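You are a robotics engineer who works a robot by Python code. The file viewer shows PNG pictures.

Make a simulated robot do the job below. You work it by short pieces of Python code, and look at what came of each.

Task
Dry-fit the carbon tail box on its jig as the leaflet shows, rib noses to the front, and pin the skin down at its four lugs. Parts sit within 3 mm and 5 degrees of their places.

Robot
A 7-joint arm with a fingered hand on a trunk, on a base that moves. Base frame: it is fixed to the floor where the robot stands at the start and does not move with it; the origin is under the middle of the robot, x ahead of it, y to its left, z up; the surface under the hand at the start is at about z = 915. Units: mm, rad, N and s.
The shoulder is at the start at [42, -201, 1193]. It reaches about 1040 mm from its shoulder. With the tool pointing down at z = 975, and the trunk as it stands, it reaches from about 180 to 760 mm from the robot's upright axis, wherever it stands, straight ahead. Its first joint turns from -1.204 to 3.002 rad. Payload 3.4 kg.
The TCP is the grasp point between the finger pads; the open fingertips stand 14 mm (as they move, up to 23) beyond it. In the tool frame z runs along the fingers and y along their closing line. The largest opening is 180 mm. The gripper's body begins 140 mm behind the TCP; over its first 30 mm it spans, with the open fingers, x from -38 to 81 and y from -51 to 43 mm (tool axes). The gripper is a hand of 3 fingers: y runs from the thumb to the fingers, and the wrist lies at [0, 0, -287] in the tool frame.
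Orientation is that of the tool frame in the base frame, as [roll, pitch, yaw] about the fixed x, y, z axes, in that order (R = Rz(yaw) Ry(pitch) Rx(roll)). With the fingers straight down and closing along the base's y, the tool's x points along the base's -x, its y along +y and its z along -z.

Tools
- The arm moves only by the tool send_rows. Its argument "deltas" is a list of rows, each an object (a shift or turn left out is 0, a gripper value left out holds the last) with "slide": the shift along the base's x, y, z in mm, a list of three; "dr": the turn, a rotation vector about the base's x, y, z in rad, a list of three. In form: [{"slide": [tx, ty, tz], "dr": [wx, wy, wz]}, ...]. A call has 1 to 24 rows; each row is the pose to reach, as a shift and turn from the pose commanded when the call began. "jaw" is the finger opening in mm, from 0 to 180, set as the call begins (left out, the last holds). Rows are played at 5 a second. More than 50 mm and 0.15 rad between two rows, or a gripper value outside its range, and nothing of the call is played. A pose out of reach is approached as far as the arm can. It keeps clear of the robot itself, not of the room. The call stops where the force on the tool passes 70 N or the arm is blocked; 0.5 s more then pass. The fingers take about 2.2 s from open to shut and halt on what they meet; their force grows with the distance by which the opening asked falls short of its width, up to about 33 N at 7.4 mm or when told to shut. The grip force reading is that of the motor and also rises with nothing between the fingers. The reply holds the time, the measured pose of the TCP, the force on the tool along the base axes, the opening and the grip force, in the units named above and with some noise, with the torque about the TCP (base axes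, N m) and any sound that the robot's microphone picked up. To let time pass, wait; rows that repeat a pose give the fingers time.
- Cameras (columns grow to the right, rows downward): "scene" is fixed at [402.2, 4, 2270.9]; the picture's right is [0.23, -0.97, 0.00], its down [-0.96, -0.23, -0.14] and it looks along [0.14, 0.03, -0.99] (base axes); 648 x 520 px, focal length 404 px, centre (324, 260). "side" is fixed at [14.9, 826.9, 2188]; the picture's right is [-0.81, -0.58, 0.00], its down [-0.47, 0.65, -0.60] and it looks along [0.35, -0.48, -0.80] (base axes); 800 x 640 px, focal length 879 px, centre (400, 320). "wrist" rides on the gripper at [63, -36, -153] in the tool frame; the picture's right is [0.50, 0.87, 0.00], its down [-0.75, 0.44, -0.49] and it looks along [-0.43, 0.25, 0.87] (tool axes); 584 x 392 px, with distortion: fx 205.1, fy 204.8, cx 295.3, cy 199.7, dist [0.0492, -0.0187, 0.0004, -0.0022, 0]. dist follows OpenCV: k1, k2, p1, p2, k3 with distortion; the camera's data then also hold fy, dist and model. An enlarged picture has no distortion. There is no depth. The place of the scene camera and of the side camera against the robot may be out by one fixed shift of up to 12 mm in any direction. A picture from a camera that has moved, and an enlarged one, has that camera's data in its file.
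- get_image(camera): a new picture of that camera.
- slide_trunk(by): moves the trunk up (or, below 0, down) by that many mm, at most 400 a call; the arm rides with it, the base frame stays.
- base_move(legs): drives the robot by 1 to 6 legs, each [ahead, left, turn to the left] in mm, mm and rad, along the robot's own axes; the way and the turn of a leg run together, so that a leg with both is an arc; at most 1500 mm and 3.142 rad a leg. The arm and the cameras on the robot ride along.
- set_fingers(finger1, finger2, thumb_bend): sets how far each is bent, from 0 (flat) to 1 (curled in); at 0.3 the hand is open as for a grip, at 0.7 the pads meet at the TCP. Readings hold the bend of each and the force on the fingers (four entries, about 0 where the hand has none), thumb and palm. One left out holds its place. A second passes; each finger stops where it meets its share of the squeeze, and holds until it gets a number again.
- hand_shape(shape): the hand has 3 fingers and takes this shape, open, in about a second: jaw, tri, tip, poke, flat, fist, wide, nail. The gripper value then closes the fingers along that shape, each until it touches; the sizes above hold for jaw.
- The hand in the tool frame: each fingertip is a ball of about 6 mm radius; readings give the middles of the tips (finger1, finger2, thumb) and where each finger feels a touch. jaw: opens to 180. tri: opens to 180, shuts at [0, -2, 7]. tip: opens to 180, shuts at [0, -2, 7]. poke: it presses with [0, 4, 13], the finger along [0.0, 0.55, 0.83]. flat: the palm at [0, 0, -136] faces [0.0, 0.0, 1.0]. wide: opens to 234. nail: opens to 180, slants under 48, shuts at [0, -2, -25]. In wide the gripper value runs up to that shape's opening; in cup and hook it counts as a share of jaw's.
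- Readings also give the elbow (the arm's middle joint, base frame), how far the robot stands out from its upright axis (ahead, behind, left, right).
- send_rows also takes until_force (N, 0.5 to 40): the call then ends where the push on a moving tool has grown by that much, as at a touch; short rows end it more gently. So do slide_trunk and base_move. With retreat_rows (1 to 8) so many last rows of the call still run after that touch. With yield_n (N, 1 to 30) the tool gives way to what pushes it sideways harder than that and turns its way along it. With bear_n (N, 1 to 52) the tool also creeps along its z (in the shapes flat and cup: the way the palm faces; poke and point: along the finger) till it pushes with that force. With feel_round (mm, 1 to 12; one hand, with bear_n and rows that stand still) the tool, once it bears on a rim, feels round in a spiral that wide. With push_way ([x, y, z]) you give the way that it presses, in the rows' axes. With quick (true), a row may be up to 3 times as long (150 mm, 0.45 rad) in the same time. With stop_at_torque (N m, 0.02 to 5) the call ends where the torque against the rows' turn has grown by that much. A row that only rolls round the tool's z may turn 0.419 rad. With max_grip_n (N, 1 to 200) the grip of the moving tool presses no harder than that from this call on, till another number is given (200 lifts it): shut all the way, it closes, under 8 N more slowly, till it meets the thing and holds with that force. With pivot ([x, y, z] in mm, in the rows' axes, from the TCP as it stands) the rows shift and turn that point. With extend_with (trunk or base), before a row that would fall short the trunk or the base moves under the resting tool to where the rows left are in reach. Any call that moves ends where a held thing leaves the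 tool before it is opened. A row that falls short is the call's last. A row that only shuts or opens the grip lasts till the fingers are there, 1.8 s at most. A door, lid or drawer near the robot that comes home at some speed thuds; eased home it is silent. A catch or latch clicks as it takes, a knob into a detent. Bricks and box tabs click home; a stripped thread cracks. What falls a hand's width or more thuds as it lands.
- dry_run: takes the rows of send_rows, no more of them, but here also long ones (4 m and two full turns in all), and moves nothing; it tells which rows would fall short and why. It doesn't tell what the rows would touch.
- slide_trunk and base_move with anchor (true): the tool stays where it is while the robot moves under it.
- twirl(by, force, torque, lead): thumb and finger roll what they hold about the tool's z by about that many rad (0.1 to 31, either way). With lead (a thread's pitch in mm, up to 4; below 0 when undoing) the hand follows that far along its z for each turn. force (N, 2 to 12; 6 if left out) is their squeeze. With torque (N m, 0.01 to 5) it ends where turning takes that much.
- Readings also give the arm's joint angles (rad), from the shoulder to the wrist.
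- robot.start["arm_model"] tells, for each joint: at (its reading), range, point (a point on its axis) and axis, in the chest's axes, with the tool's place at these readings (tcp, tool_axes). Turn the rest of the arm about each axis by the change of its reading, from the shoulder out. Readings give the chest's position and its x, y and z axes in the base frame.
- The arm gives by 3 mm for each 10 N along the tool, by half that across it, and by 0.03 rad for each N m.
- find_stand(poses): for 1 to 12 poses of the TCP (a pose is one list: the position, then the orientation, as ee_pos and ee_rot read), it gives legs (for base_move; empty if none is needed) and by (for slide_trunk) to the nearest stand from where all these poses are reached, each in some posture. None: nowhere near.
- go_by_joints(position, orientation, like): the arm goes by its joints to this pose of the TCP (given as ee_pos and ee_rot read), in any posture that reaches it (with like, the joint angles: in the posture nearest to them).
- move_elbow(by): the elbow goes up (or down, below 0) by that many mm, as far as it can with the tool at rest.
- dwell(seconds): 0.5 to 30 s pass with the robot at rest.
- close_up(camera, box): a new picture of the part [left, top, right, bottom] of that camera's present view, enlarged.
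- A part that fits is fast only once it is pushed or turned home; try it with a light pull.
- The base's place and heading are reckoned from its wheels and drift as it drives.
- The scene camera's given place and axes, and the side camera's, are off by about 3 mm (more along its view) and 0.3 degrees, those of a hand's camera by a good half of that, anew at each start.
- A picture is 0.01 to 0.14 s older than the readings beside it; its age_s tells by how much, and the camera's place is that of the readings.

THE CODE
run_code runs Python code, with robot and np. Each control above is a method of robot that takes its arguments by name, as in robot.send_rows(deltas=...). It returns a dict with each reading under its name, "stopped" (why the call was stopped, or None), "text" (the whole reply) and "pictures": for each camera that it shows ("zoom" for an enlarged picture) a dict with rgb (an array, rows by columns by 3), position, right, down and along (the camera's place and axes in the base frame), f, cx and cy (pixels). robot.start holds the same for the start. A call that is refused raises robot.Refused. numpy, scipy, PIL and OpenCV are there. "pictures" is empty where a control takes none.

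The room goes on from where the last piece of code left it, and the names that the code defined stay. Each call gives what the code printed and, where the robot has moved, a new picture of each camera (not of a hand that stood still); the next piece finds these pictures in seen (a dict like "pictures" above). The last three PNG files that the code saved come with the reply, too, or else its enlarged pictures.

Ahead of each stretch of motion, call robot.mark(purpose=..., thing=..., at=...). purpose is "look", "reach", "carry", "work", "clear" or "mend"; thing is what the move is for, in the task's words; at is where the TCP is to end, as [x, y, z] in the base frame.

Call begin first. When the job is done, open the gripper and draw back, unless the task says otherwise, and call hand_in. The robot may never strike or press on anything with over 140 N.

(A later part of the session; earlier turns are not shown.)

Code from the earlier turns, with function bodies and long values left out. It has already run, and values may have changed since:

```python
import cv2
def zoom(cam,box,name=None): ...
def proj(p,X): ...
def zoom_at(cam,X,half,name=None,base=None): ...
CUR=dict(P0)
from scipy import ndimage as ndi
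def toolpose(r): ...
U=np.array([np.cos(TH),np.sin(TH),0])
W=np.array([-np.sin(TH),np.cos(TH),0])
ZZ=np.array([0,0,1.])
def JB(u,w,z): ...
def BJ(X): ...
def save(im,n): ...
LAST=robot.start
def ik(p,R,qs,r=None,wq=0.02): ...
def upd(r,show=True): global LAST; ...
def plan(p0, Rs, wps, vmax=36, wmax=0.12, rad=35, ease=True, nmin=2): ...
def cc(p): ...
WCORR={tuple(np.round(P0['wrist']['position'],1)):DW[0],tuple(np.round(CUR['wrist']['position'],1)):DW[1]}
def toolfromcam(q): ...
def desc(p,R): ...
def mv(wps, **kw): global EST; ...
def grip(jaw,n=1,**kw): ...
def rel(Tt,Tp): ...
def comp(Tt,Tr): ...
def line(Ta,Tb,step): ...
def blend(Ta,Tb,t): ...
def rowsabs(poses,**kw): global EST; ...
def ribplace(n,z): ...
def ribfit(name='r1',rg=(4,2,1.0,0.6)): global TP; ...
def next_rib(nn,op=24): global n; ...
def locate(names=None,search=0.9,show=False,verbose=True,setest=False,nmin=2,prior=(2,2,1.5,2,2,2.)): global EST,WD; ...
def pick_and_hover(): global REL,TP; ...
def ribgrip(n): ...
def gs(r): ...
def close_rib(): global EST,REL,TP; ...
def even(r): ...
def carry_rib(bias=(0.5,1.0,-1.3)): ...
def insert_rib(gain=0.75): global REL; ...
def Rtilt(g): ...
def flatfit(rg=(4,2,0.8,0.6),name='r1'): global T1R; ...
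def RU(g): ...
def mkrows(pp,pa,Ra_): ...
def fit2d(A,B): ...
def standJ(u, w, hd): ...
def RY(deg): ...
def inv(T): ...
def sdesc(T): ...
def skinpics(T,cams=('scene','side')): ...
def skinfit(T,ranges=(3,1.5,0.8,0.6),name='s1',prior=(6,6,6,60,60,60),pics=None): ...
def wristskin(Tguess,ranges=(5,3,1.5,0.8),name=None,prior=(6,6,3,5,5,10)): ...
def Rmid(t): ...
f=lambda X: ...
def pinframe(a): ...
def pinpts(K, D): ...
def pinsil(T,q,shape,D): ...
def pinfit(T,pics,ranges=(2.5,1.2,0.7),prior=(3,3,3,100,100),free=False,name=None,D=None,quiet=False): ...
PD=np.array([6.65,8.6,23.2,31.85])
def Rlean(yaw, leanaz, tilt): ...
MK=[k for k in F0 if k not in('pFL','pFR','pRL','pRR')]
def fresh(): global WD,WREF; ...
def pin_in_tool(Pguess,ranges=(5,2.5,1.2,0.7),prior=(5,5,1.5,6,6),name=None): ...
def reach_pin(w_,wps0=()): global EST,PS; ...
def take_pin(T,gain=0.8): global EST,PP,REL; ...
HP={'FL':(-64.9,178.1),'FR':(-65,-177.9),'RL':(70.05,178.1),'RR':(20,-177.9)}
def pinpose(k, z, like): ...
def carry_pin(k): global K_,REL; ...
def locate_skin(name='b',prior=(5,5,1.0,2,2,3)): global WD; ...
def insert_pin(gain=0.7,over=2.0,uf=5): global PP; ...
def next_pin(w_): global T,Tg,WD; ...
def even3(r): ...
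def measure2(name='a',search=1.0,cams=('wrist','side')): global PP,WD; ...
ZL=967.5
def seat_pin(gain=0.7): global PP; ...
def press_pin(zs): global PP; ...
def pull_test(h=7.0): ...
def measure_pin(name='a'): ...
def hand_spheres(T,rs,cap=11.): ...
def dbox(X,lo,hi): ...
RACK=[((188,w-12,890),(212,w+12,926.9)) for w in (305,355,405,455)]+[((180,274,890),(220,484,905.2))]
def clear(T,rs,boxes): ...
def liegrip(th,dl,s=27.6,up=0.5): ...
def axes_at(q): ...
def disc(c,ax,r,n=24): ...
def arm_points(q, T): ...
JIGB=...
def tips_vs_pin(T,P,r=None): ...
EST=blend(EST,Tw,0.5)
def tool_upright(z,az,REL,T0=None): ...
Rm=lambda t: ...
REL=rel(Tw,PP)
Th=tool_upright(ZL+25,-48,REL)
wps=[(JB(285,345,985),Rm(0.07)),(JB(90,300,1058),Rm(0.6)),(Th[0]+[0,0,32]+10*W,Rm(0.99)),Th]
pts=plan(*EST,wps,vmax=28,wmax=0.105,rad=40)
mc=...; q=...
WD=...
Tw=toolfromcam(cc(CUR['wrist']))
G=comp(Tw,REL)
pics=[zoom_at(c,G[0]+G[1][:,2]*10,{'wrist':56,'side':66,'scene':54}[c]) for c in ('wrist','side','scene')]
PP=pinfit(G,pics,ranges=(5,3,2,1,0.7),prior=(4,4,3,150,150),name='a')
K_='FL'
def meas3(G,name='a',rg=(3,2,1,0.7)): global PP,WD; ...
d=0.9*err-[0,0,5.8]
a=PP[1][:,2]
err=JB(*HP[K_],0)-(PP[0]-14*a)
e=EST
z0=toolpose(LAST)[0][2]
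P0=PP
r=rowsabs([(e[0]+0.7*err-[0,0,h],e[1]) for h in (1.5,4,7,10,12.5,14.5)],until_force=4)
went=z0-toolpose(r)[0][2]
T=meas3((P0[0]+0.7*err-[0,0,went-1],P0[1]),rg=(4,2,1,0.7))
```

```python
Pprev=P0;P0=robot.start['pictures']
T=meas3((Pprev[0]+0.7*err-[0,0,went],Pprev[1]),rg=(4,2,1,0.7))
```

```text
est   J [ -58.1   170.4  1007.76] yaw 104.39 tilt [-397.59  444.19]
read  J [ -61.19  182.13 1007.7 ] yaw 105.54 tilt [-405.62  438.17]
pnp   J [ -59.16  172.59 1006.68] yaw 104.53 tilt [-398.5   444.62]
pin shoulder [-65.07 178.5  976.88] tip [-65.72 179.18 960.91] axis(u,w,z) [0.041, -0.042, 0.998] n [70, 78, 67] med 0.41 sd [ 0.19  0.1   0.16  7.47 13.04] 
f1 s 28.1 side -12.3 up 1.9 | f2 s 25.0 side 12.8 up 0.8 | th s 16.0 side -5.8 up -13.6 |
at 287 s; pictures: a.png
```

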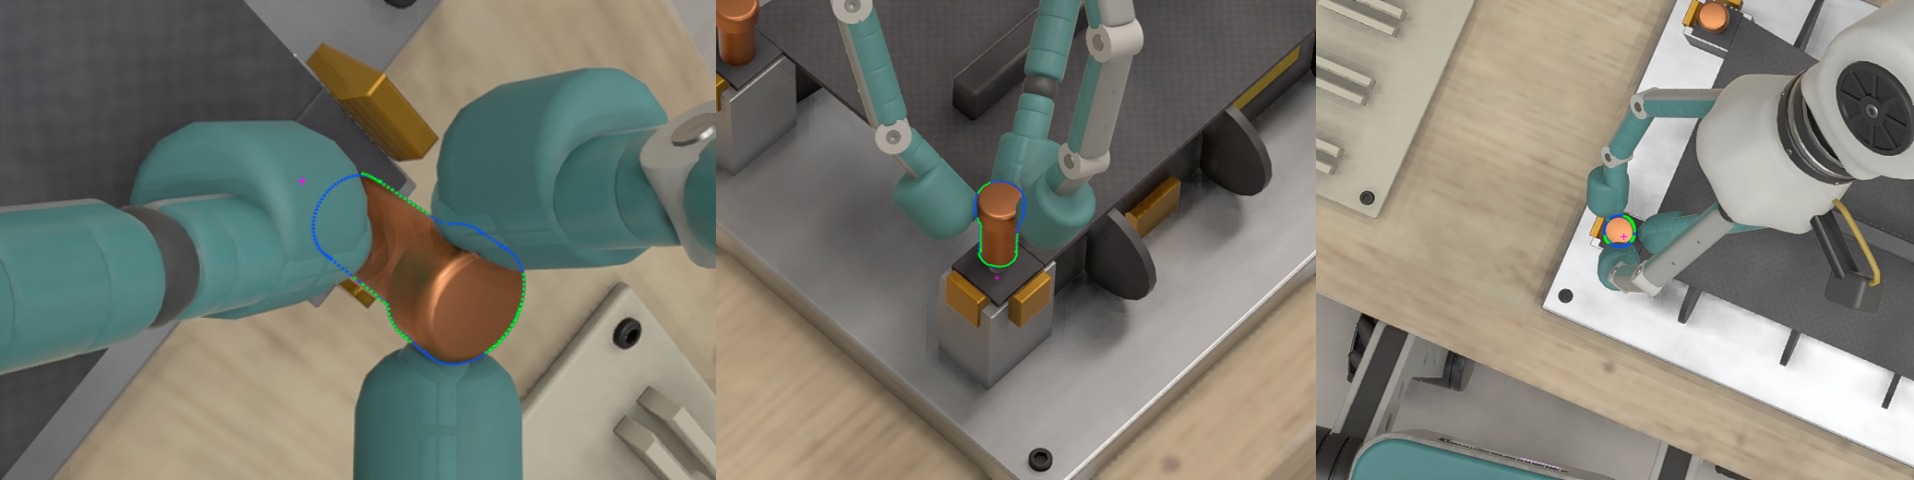

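```python
robot.mark(purpose='work',thing='pin',at=[float(v) for v in EST[0]-[0,0,9.4]])
e=EST;z0=toolpose(LAST)[0][2];Pprev=PP
side=JB(*HP[K_],0)-(PP[0]+26*PP[1][:,2]);side[2]=0;print(side@U,side@W)
r=rowsabs([(e[0]+0.7*side*min(1,h/5)-[0,0,h],e[1]) for h in (2,4.5,7,9.5,11.5,13.2,14.5)],until_force=10.5);gs(r)
went=z0-toolpose(r)[0][2];print(went)
T=meas3((JB(*HP[K_],max(967.5,Pprev[0][2]-went+2)),pinframe(ZZ)),rg=(5,3,2,1,0.7))
```

```text
-0.8936874730804102 0.6924272914167264
t 288.7 stop None | tcpJ [-62.87 181.87 994.5 ] yawJ 105.45 tilt(u,w) mrad [-405.63  440.18] | F [0.7, 0.2, 3.3] M [0.03, -0.03, -0.01] | open 4.5 gf 3.9
t 288.7 open 4.5 gf 3.9 tips [[11.9, 0.2, 5.7], [-8.0, 9.9, 6.7], [0.0, -15.0, 7.9]] ff [3.3, 3.9, 0.1, 0.1, 0.0, 0.0] touch [[10.6, 2.9, 3.5], [-3.4, 8.2, 6.5], None] F [0.7, 0.2, 3.3]
13.200000000000045
est   J [-58.72 170.88 993.26] yaw 104.39 tilt [-397.59  444.19]
read  J [-62.87 181.87 994.5 ] yaw 105.45 tilt [-405.63  440.18]
pnp   J [-60.55 173.12 993.96] yaw 104.54 tilt [-397.26  447.4 ]
pin shoulder [-65.24 178.75 974.04] tip [-65.53 179.04 958.04] axis(u,w,z) [0.018, -0.018, 1.0] n [59, 58, 59] med 0.77 sd [ 0.13  0.27  0.22 16.96 10.14] 
f1 s 18.1 side -11.2 up 1.0 | f2 s 18.2 side 11.0 up 1.4 | th s 5.6 side -6.8 up -13.2 |
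at 289 s; pictures: scene, wrist, side, a.png
```

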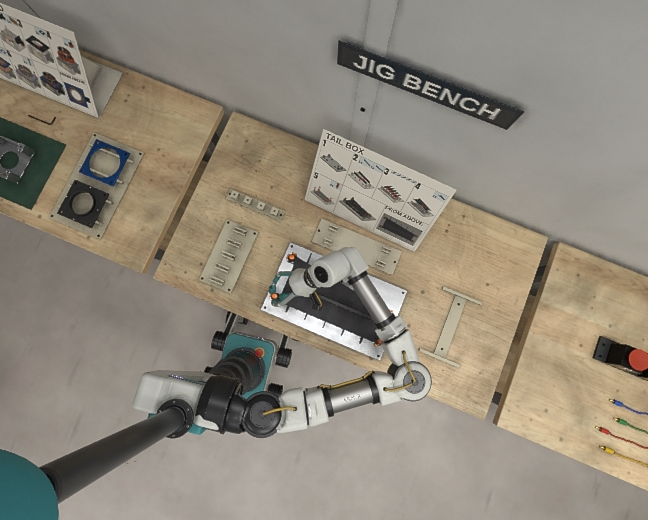

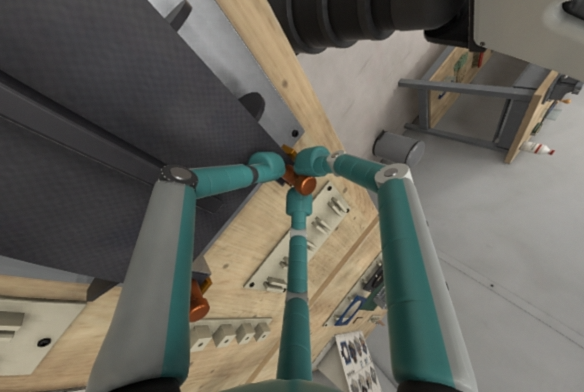

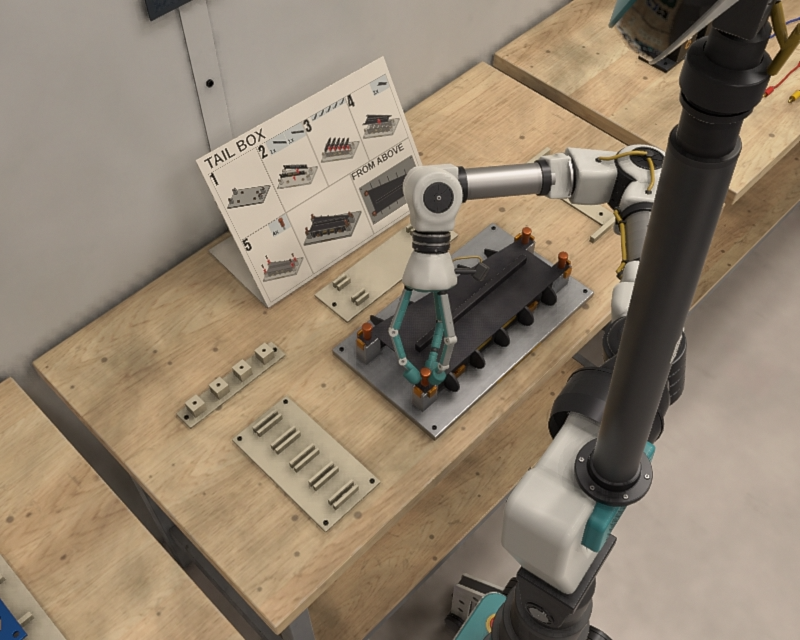

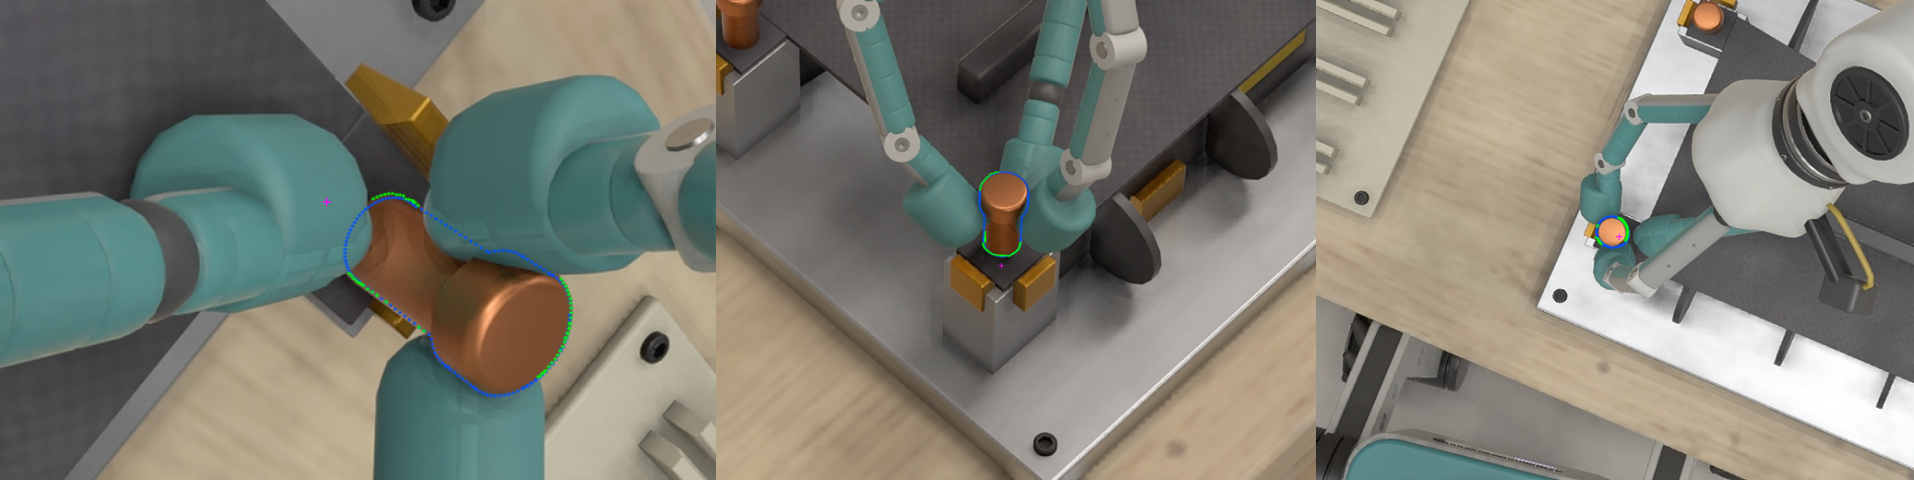

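```python
EST=blend(EST,T,0.8)
Hc=PP[0]+27*PP[1][:,2]
Tg=(Hc+[0,0,6.6],RY(110))
robot.mark(purpose='reach',thing='pin',at=[float(v) for v in Tg[0]])
grip(31)
pv=np.array([0,0,7.]);C0=EST[0]+EST[1]@pv;C1=Tg[0]+Tg[1]@pv;rows=[]
for t in (0.07,0.24,0.45,0.66,0.85,0.96,1.0):
    R=blend(EST,Tg,t)[1];rows.append((C0+(C1-C0)*min(1,t*1.4)-R@pv,R))
r=rowsabs(rows);gs(r);print(r['joint angles'])
T=meas3(PP)
print(rel(toolfromcam(cc(CUR['wrist'])),(PP[0]+27*PP[1][:,2],PP[1]))[0])
```

```text
t 290.0 stop None | tcpJ [-62.48 181.93 993.9 ] yawJ 105.45 tilt(u,w) mrad [-405.63  440.18] | F [0.3, 0.0, 0.2] M [0.02, 0.04, 0.03] | open 29.8 gf 0.0
tips [[19.0, 10.1, 7.1], [-17.9, 10.7, 7.7], [-0.2, -22.1, 8.0]] ff [0.0, 0.0, 0.0, 0.1, 0.4, 0.0]
['touch: [-, -, [-3.8, -23.6, 15.5]]']
t 291.9 stop None | tcpJ [ -67.77  187.87 1006.9 ] yawJ 110.50 tilt(u,w) mrad [ 3.72 -1.38] | F [-0.3, 0.7, -1.1] M [-0.03, -0.01, 0.02] | open 29.9 gf 0.0
t 291.9 open 29.9 gf 0.0 tips [[18.9, 11.2, 7.7], [-19.2, 11.5, 7.1], [-0.2, -22.1, 8.0]] ff [0.0, 0.0, 0.0, 0.0, 0.0, 0.0] touch None F [-0.3, 0.7, -1.1]
[1.707, 0.867, -1.368, 2.239, -1.377, 1.749, 2.777]
est   J [ -64.76  178.27 1007.63] yaw 110.00 tilt [ 0. -0.]
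read  J [ -67.77  187.87 1006.9 ] yaw 110.50 tilt [ 3.72 -1.38]
pnp   J [ -64.43  178.36 1006.47] yaw 109.61 tilt [ 1.43 -3.13]
pin shoulder [-65.29 177.99 974.1 ] tip [-65.6  177.91 958.1 ] axis(u,w,z) [0.019, 0.005, 1.0] n [118, 128, 0] med 0.60 sd [0.09 0.08 0.21 5.88 5.47] 
f1 s 24.2 side 9.6 up 19.4 | f2 s 25.6 side 13.2 up -18.5 | th s 24.5 side -21.9 up -2.6 | 
[ 0.4  -0.09  5.38]
at 292 s; pictures: scene, wrist, side, a.png
```

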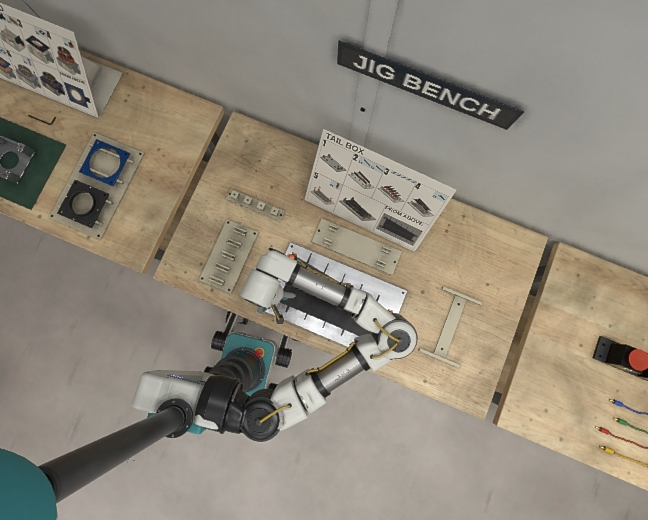

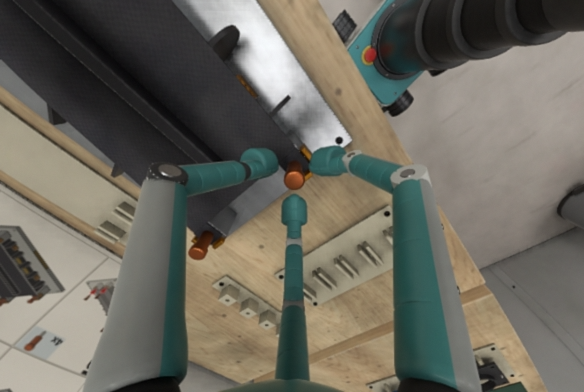

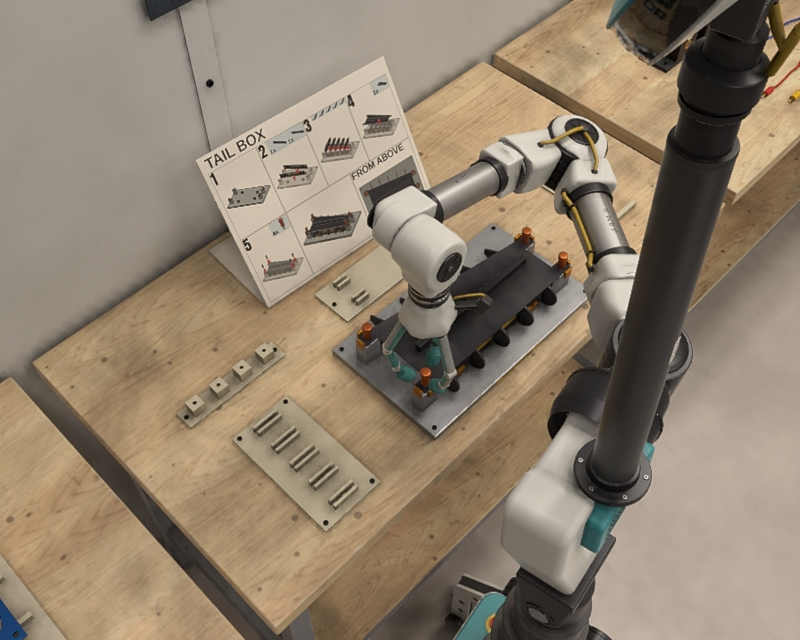

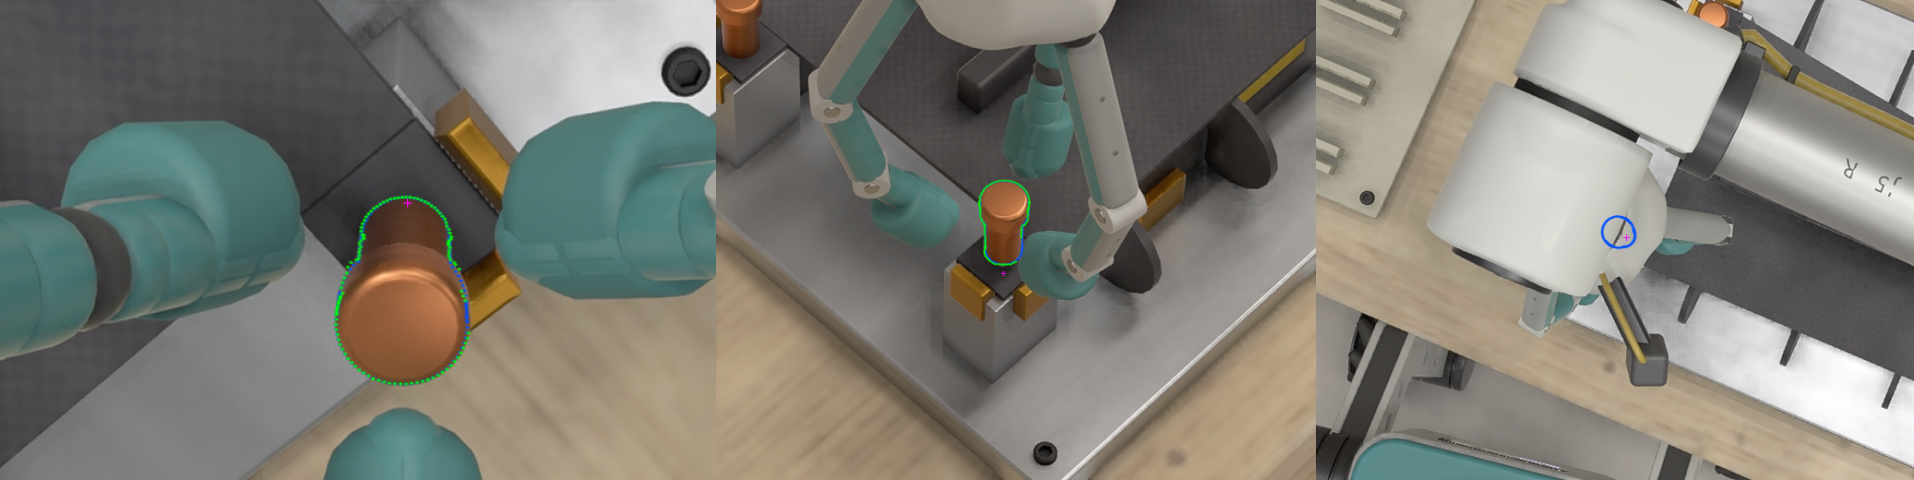

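```python
e=EST
r=rowsabs([(e[0]+[0,0,2.2],e[1])]*3,jaw=0,max_grip_n=15);gs(r)
if not even3(r):
    r=robot.dwell(seconds=0.6);upd(r,False);gs(r)
if even3(LAST):
    r=press_pin(974.1)
    if 'snap' in r['text']: print(pull_test(8.5))
```

```text
t 293.1 stop None | tcpJ [ -66.3  187.5 1009.2] yawJ 110.50 tilt(u,w) mrad [ 1.49 -1.14] | F [0.3, -0.8, -0.8] M [0.01, 0.01, 0.01] | open 13.0 gf 14.8
t 293.1 open 13.0 gf 14.8 tips [[12.1, 7.3, 7.3], [-9.8, 6.4, 6.9], [0.3, -10.3, 6.5]] ff [11.3, 11.3, 0.1, 0.0, 12.4, 0.0] touch [[9.2, 4.3, 6.9], [-7.1, 6.0, 6.7], [-0.6, -6.5, 7.1]] F [0.3, -0.8, -0.8]
t 294.6 stop None | tcpJ [ -68.2   188.01 1001.7 ] yawJ 110.50 tilt(u,w) mrad [ 4.65 -1.03] | F [1.9, -1.9, 15.5] M [-0.04, -0.02, -0.01] | open 13.7 gf 15.1
['heard: snap']
t 294.6 open 13.7 gf 15.1 tips [[12.0, 7.4, 5.5], [-9.8, 6.4, 6.9], [0.3, -10.3, 6.5]] ff [15.8, 16.0, 0.1, 0.0, 18.9, 0.0] touch [[9.3, 4.9, 6.9], [-6.7, 3.7, 6.8], [-0.7, -7.1, 6.6]] F [1.9, -1.9, 15.5]
went 7.5 -> shoulder 966.6
pin shoulder [-65.5  178.12 967.56] tip [-64.84 177.23 951.6 ] axis(u,w,z) [-0.041, 0.055, 0.998] n [37, 53] med 0.74 sd [ 0.17  0.17  0.36  9.71 13.51] 
t 296.3 stop None | tcpJ [ -67.19  188.67 1003.7 ] yawJ 110.50 tilt(u,w) mrad [ 1.84 -2.08] | F [0.2, -0.6, -0.1] M [-0.03, -0.02, 0.02] | open 12.2 gf 10.5
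pull -0.1 rose 2.0
False
at 296 s; pictures: scene, wrist, side, a.png
```

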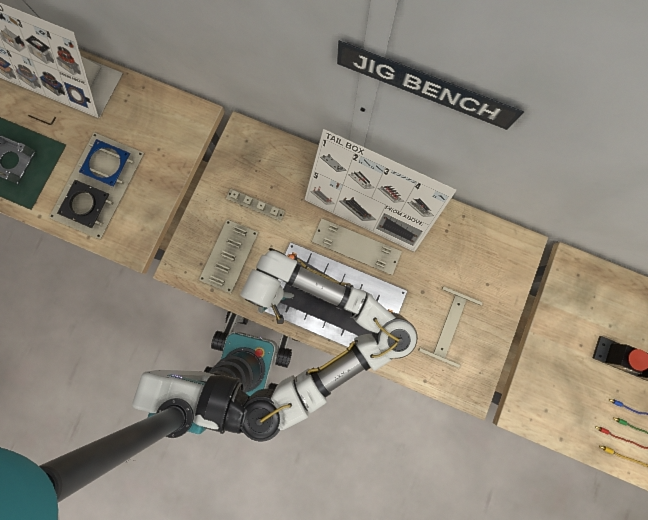

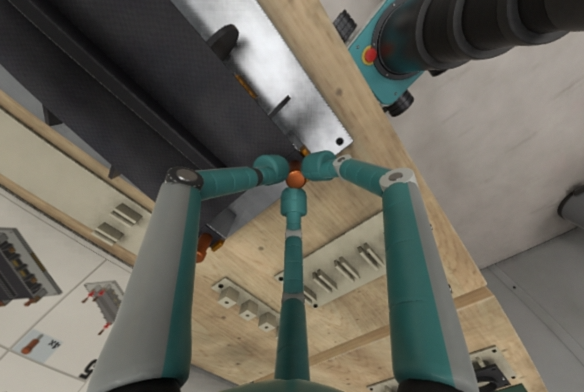

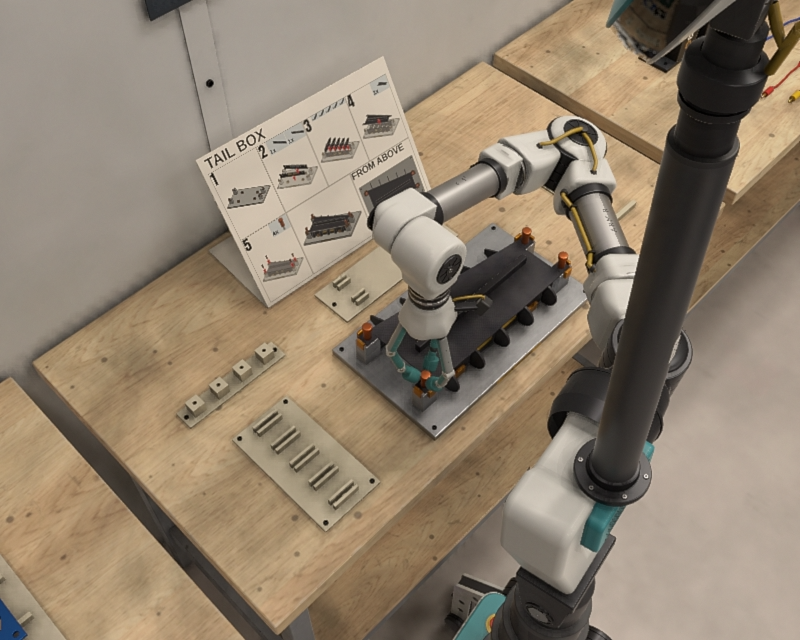

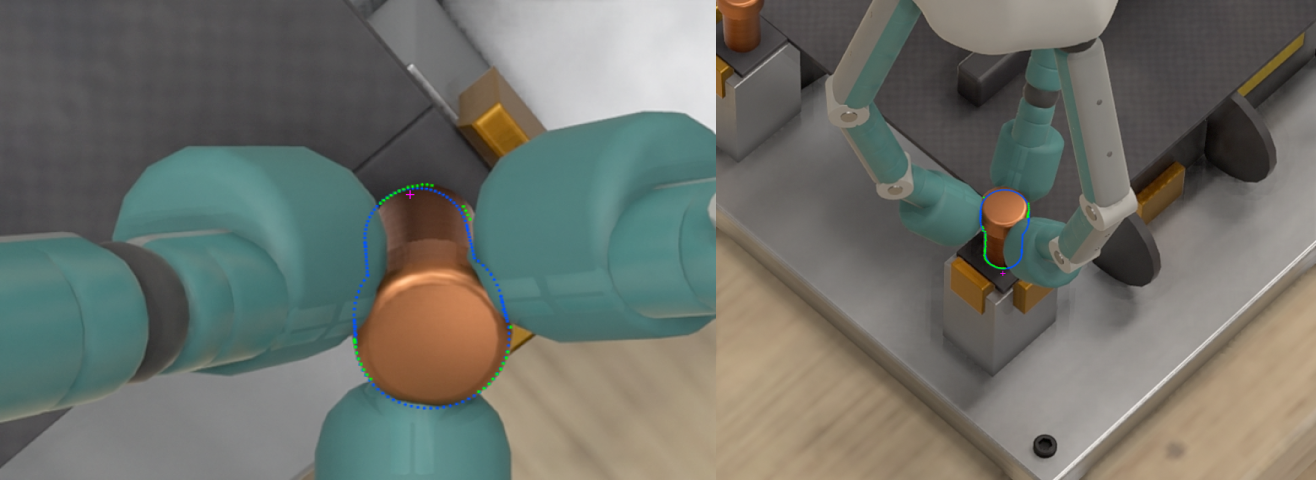

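```python
z0=toolpose(LAST)[0][2];e=EST
r=rowsabs([(e[0]+[0,0,h],e[1]) for h in (1.3,2,2)]);print('pull',r['contact_force'][2],'rose',toolpose(r)[0][2]-z0,r['text'].split('chest axes')[1][-60:])
fresh()
for k in ('FR','RR','RL'):
    G=(JB(*HP[k],967.5),pinframe(ZZ));print(k,end=' ');pinfit(G,[zoom_at('scene',G[0],54),zoom_at('side',G[0],66)],prior=(0.3,0.3,3,10,10))
zoom('side',[505,220,585,284],'a')
```

```text
t 297.2 stop None | tcpJ [ -66.14  189.04 1004.1 ] yawJ 110.50 tilt(u,w) mrad [ 1.84 -2.08] | F [0.4, -2.3, -2.0] M [-0.02, 0.0, -0.01] | open 12.2 gf 14.8
pull -2.0 rose 0.39999999999997726 .0666], [-0.0131, 0.9999, 0.0049], [0.0666, -0.004, 0.9978]]
FR pin shoulder [ -64.99 -177.96  968.51] tip [ -64.99 -178.    952.51] axis(u,w,z) [0.0, 0.002, 1.0] n [0, 148] med 0.42 sd [0.2  0.24 0.37 8.25 6.64] 
RR pin shoulder [  19.95 -178.05  967.52] tip [  19.98 -177.91  951.52] axis(u,w,z) [-0.002, -0.009, 1.0] n [0, 145] med 0.39 sd [0.33 0.36 0.54 8.76 6.94] 
RL pin shoulder [ 69.81 178.29 967.85] tip [ 69.67 178.26 951.85] axis(u,w,z) [0.009, 0.002, 1.0] n [47, 130] med 0.39 sd [0.19 0.13 0.35 7.29 8.59]
at 297 s; pictures: scene, wrist, side, a.png
```

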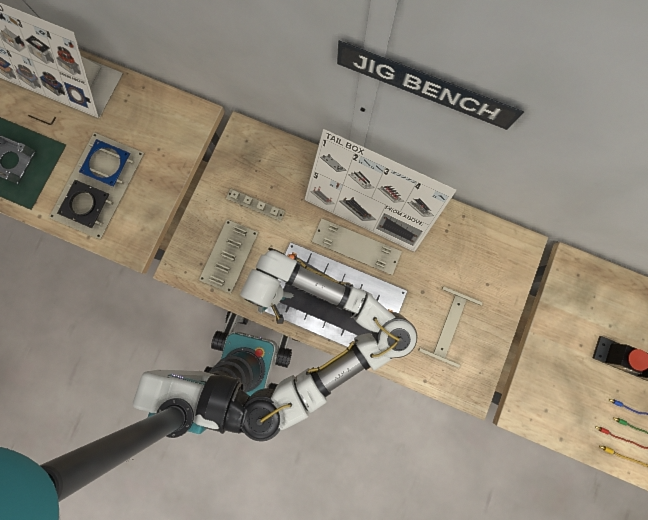

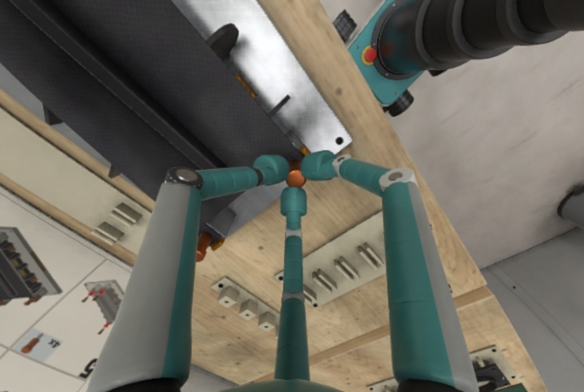

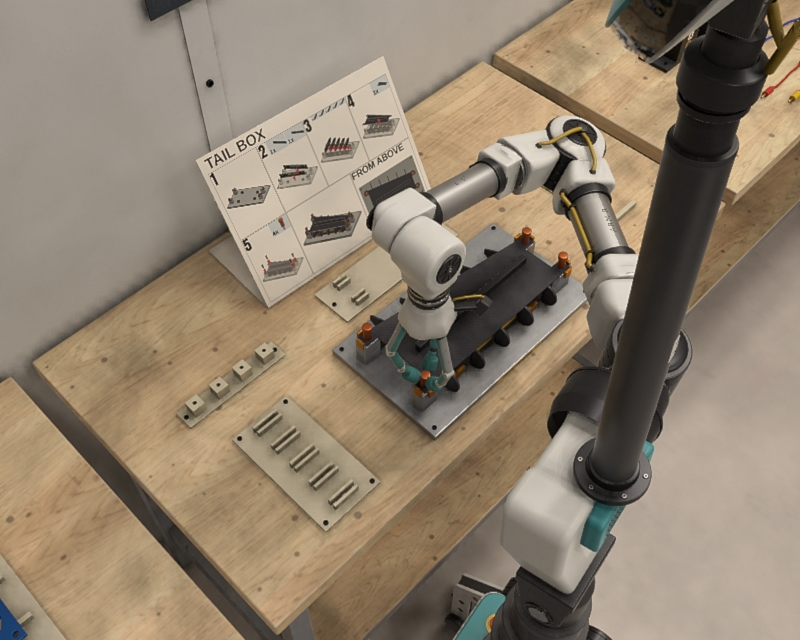

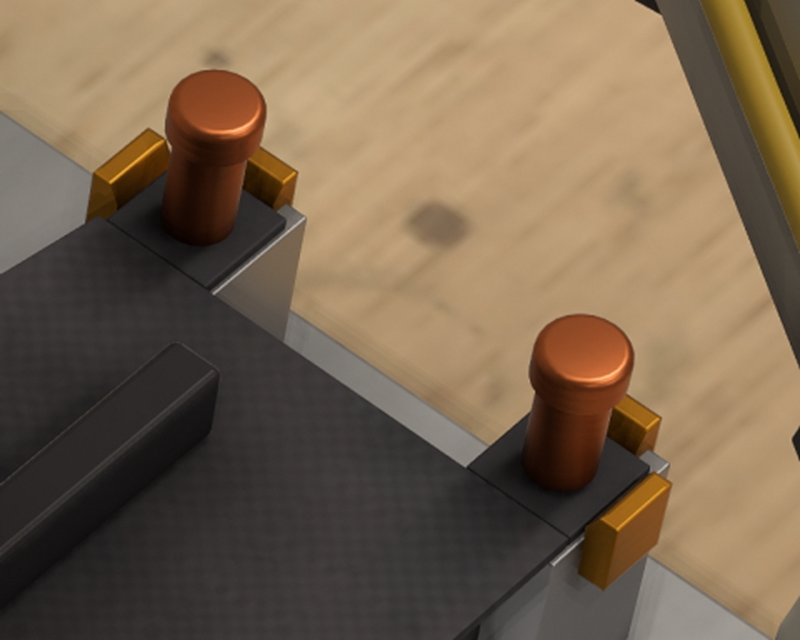

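```python
robot.mark(purpose='clear',thing='pin',at=[float(v) for v in EST[0]+[0,0,42]])
grip(31)
K_='FR';PS=(JB(*HP['FR'],968.7),pinframe(ZZ));Tg=(PS[0]+[0,0,34.2],RY(110))
robot.mark(purpose='reach',thing='pin',at=[float(v) for v in Tg[0]])
r=mv([(EST[0]+[0,0,44],None),(Tg[0]+[0,0,48],Tg[1]),(Tg[0]+[0,0,15],None)],rad=30,vmax=40)
fresh();T=locate(MK,prior=(5,5,1.5,2,2,2.),search=1.3,show=True)
if T is not None: WD=WCORR[tuple(np.round(CUR['wrist']['position'],1))]
RP=pin_in_tool(PS,prior=(5,5,0.1,2,2),name='a')
G=(JB(*HP['FL'],967.5),pinframe(ZZ));pinfit(G,[zoom_at('scene',G[0],54),zoom_at('side',G[0],66)],prior=(0.5,0.5,3,20,20),name='b');
```

```text
t 299.3 stop None | tcpJ [ -66.57  187.96 1006.1 ] yawJ 110.50 tilt(u,w) mrad [ 1.49 -1.14] | F [0.8, -0.5, -0.1] M [-0.02, -0.03, -0.03] | open 29.9 gf 0.2
tips [[19.2, 11.4, 7.6], [-18.8, 11.0, 7.3], [0.1, -22.1, 7.0]] ff [0.1, 0.0, 0.1, 0.0, 0.1, 0.0]
[]
t 302.4 stop None | tcpJ [ -61.8  -169.09 1017.  ] yawJ 110.50 tilt(u,w) mrad [ 1.49 -1.14] | F [0.2, -0.1, 0.2] M [0.04, -0.03, 0.0] | open 29.9 gf 0.0
d [ -4.66  -6.94  -0.8    1.23  -1.74 -14.8 ] sd [0.28 0.27 0.26 0.42 0.81 0.36] 
  res {'jsFR': (-0.2, -0.3), 'jsRR': (0.0, 0.5), 'prH': (0.2, 0.3), 'rrFL': (0.1, -0.0), 'rrFR': (-0.4, -0.1), 'rrRR': (-0.2, -0.1), 'stA': (0.4, 0.1), 'stB': (-0.2, -0.7), 'srR': (0.2, -0.1)}
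est   J [ -65.  -177.9 1017.9] yaw 110.00 tilt [0. 0.]
read  J [ -61.8  -169.09 1017.  ] yaw 110.50 tilt [ 1.49 -1.14]
pnp   J [ -64.68 -179.21 1015.13] yaw 109.65 tilt [ 0.4  -1.75]
pin shoulder [ -65.39 -177.96  968.72] tip [ -65.48 -178.43  952.72] axis(u,w,z) [0.006, 0.03, 1.0] n [129] med 0.52 sd [0.09 0.11 0.1  7.6  2.52] 
  in tool: shoulder [ 0.24  1.5  46.41] axis [-0.01  0.02 -1.  ]
pin shoulder [-65.58 178.82 968.9 ] tip [-65.62 178.75 952.9 ] axis(u,w,z) [0.002, 0.004, 1.0] n [103, 147] med 0.62 sd [0.17 0.16 0.36 7.26 7.38]
at 302 s; pictures: scene, wrist, side, feat.png, a.png, b.png
```

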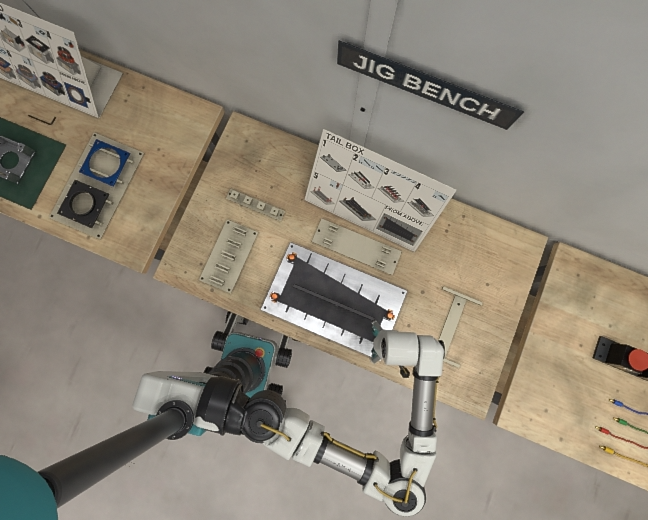

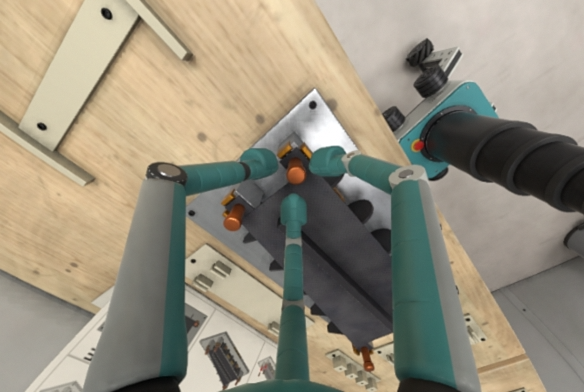

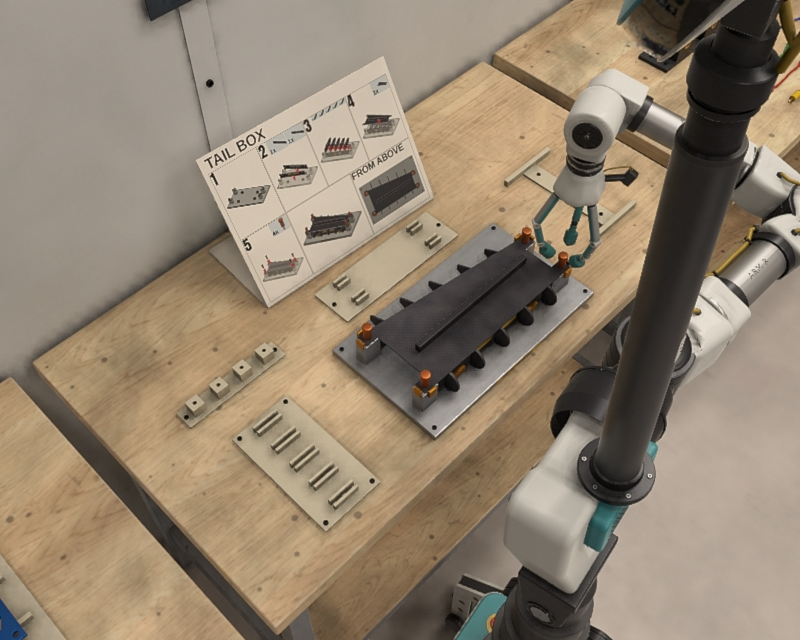

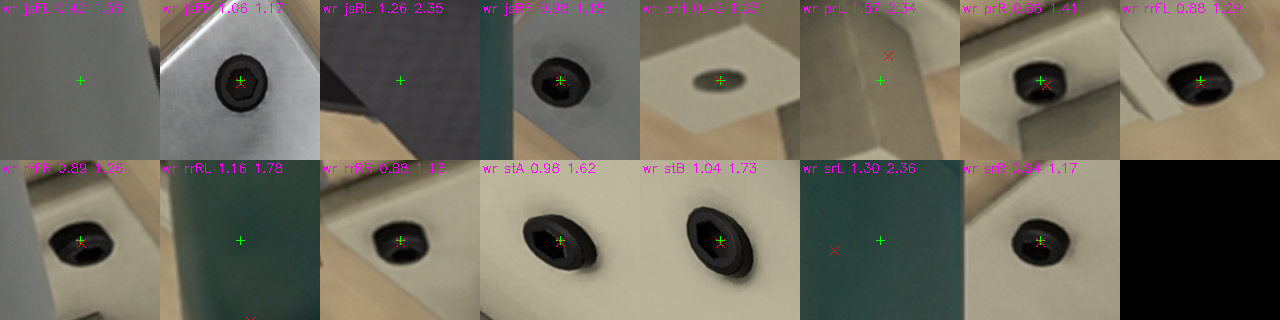

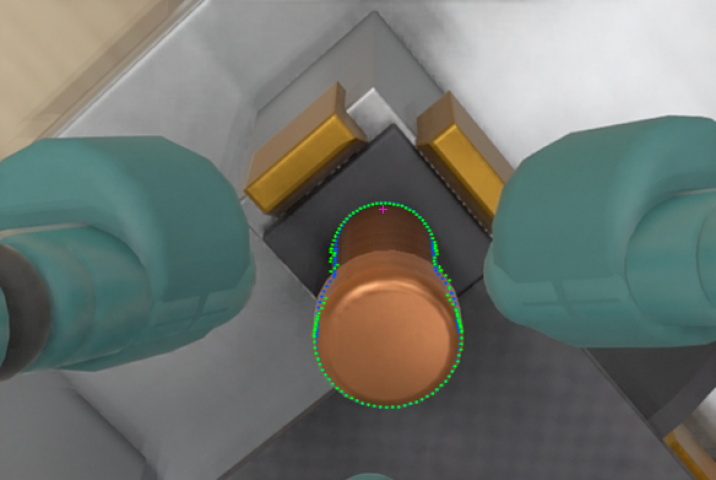

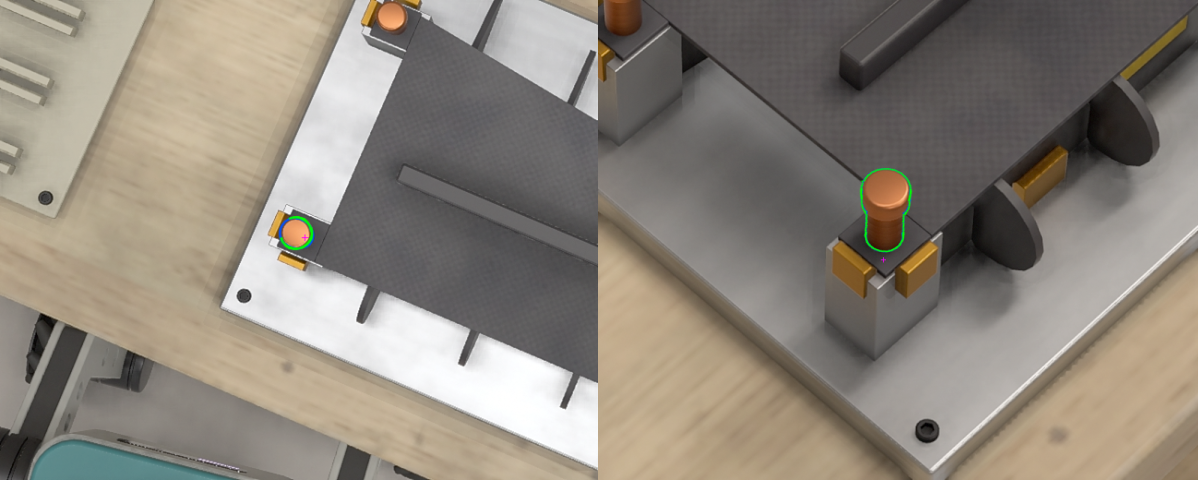

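```python
def pin_height(k,p=None):
    c=JB(*{'FL':(-65,178),'FR':(-65,-178),'RL':(70,178),'RR':(20,-178)}[k],0)
    p=p or zoom_at('side',c+[0,0,980],40);q=cc(p)
    a=cv2.GaussianBlur(p['rgb'].astype(np.float32),(0,0),0.8);g=(a[...,0]-a[...,1])/(a.sum(2)+25);sc=[]
    zs=np.arange(965,972,0.1);K,N=pinsil((c+[0,0,968],pinframe(ZZ)),q,g.shape,PD)
    for z in zs:
        uv=proj(q,pinpts(K,PD)@pinframe(ZZ).T+c+[0,0,z]);f=lambda S:cv2.remap(g,S[:,0:1].astype(np.float32),S[:,1:2].astype(np.float32),cv2.INTER_LINEAR)[:,0]
        sc.append(np.clip(f(uv-1.2*N)-f(uv+1.2*N),0,0.1).sum())
    return zs[np.argmax(ndi.gaussian_filter1d(np.array(sc),2))].round(1),p
ims=[]
for k in ('FL','RL','RR','FR'):
    z,p=pin_height(k);print(k,z);ims.append(p['rgb'][60:580,220:580])
save(np.hstack(ims),'a')
```

```text
FL 967.0
RL 967.5
RR 967.6
FR 968.3
at 302 s; pictures: a.png
```

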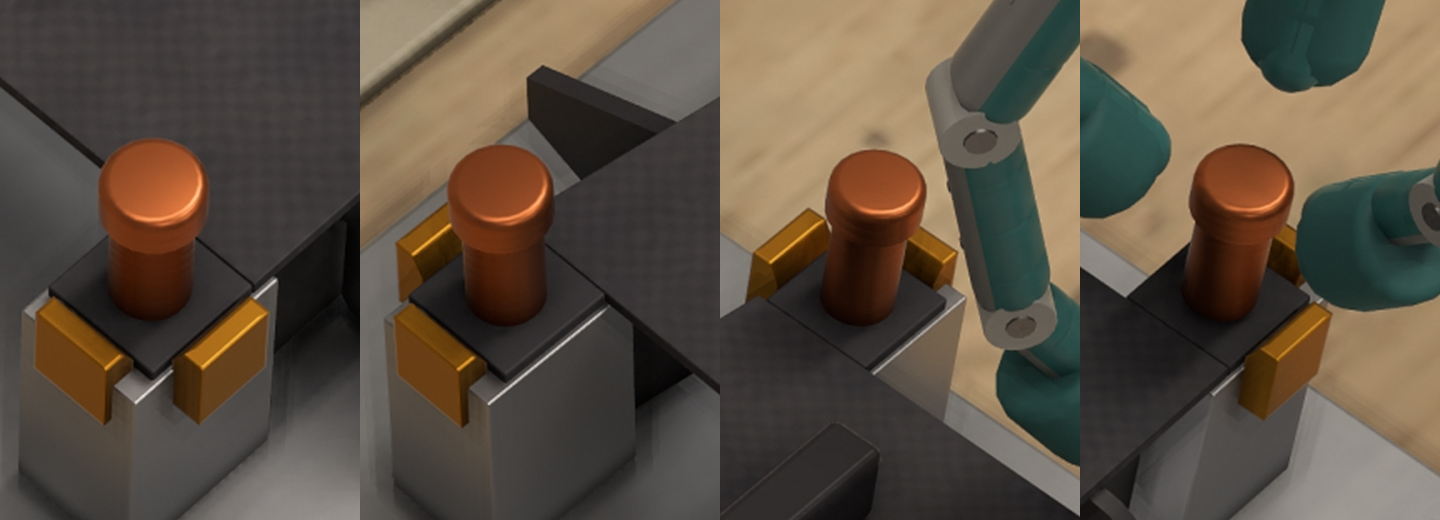

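```python
EST=blend(EST,T,0.7)
r=rowsabs(line(EST,Tg,4.2),until_force=4)
r=robot.send_rows(deltas=[{'slide':[0,0,0]}]*2,jaw=0,max_grip_n=15);upd(r,False);gs(r)
if even3(LAST):
    robot.mark(purpose='work',thing='pin',at=[float(v) for v in EST[0]-[0,0,1]])
    z0=toolpose(LAST)[0][2];e=EST
    r=rowsabs([(e[0]-[0,0,h],e[1]) for h in (2,4.5,6.5,8,8.5)],until_force=22);gs(r);print('went',z0-toolpose(r)[0][2])
    fresh();print(pin_height('FR')[0])
```

```text
t 303.8 stop None | tcpJ [ -62.43 -167.68 1003.9 ] yawJ 111.02 tilt(u,w) mrad [-2.23 -2.56] | F [0.1, -0.5, -0.7] M [0.0, 0.0, 0.0] | open 29.9 gf 0.1
t 305.5 open 13.5 gf 15.0 tips [[10.4, 6.0, 6.7], [-10.7, 6.1, 6.7], [-0.2, -11.0, 6.6]] ff [14.7, 13.7, 0.0, 0.0, 14.1, 0.0] touch [[7.8, 4.4, 6.9], [-7.8, 5.3, 6.4], [-0.4, -7.8, 7.1]] F [-0.1, 0.4, 0.8]
t 306.8 stop None | tcpJ [ -63.33 -167.11 1001.8 ] yawJ 111.02 tilt(u,w) mrad [ 4.31 -0.05] | F [0.6, -2.0, 13.8] M [0.02, 0.02, -0.04] | open 14.9 gf 14.9
t 306.8 open 14.9 gf 14.9 tips [[10.2, 5.3, 7.0], [-11.2, 5.6, 5.9], [0.3, -12.3, 6.3]] ff [16.9, 15.9, 0.0, 0.0, 16.8, 0.0] touch [[7.3, 3.7, 6.8], [-8.2, 3.6, 7.1], [-0.7, -9.1, 7.1]] F [0.6, -2.0, 13.8]
went 1.8000000000000682
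967.4
at 307 s; pictures: scene, wrist, side, 1482_zoom.png
```

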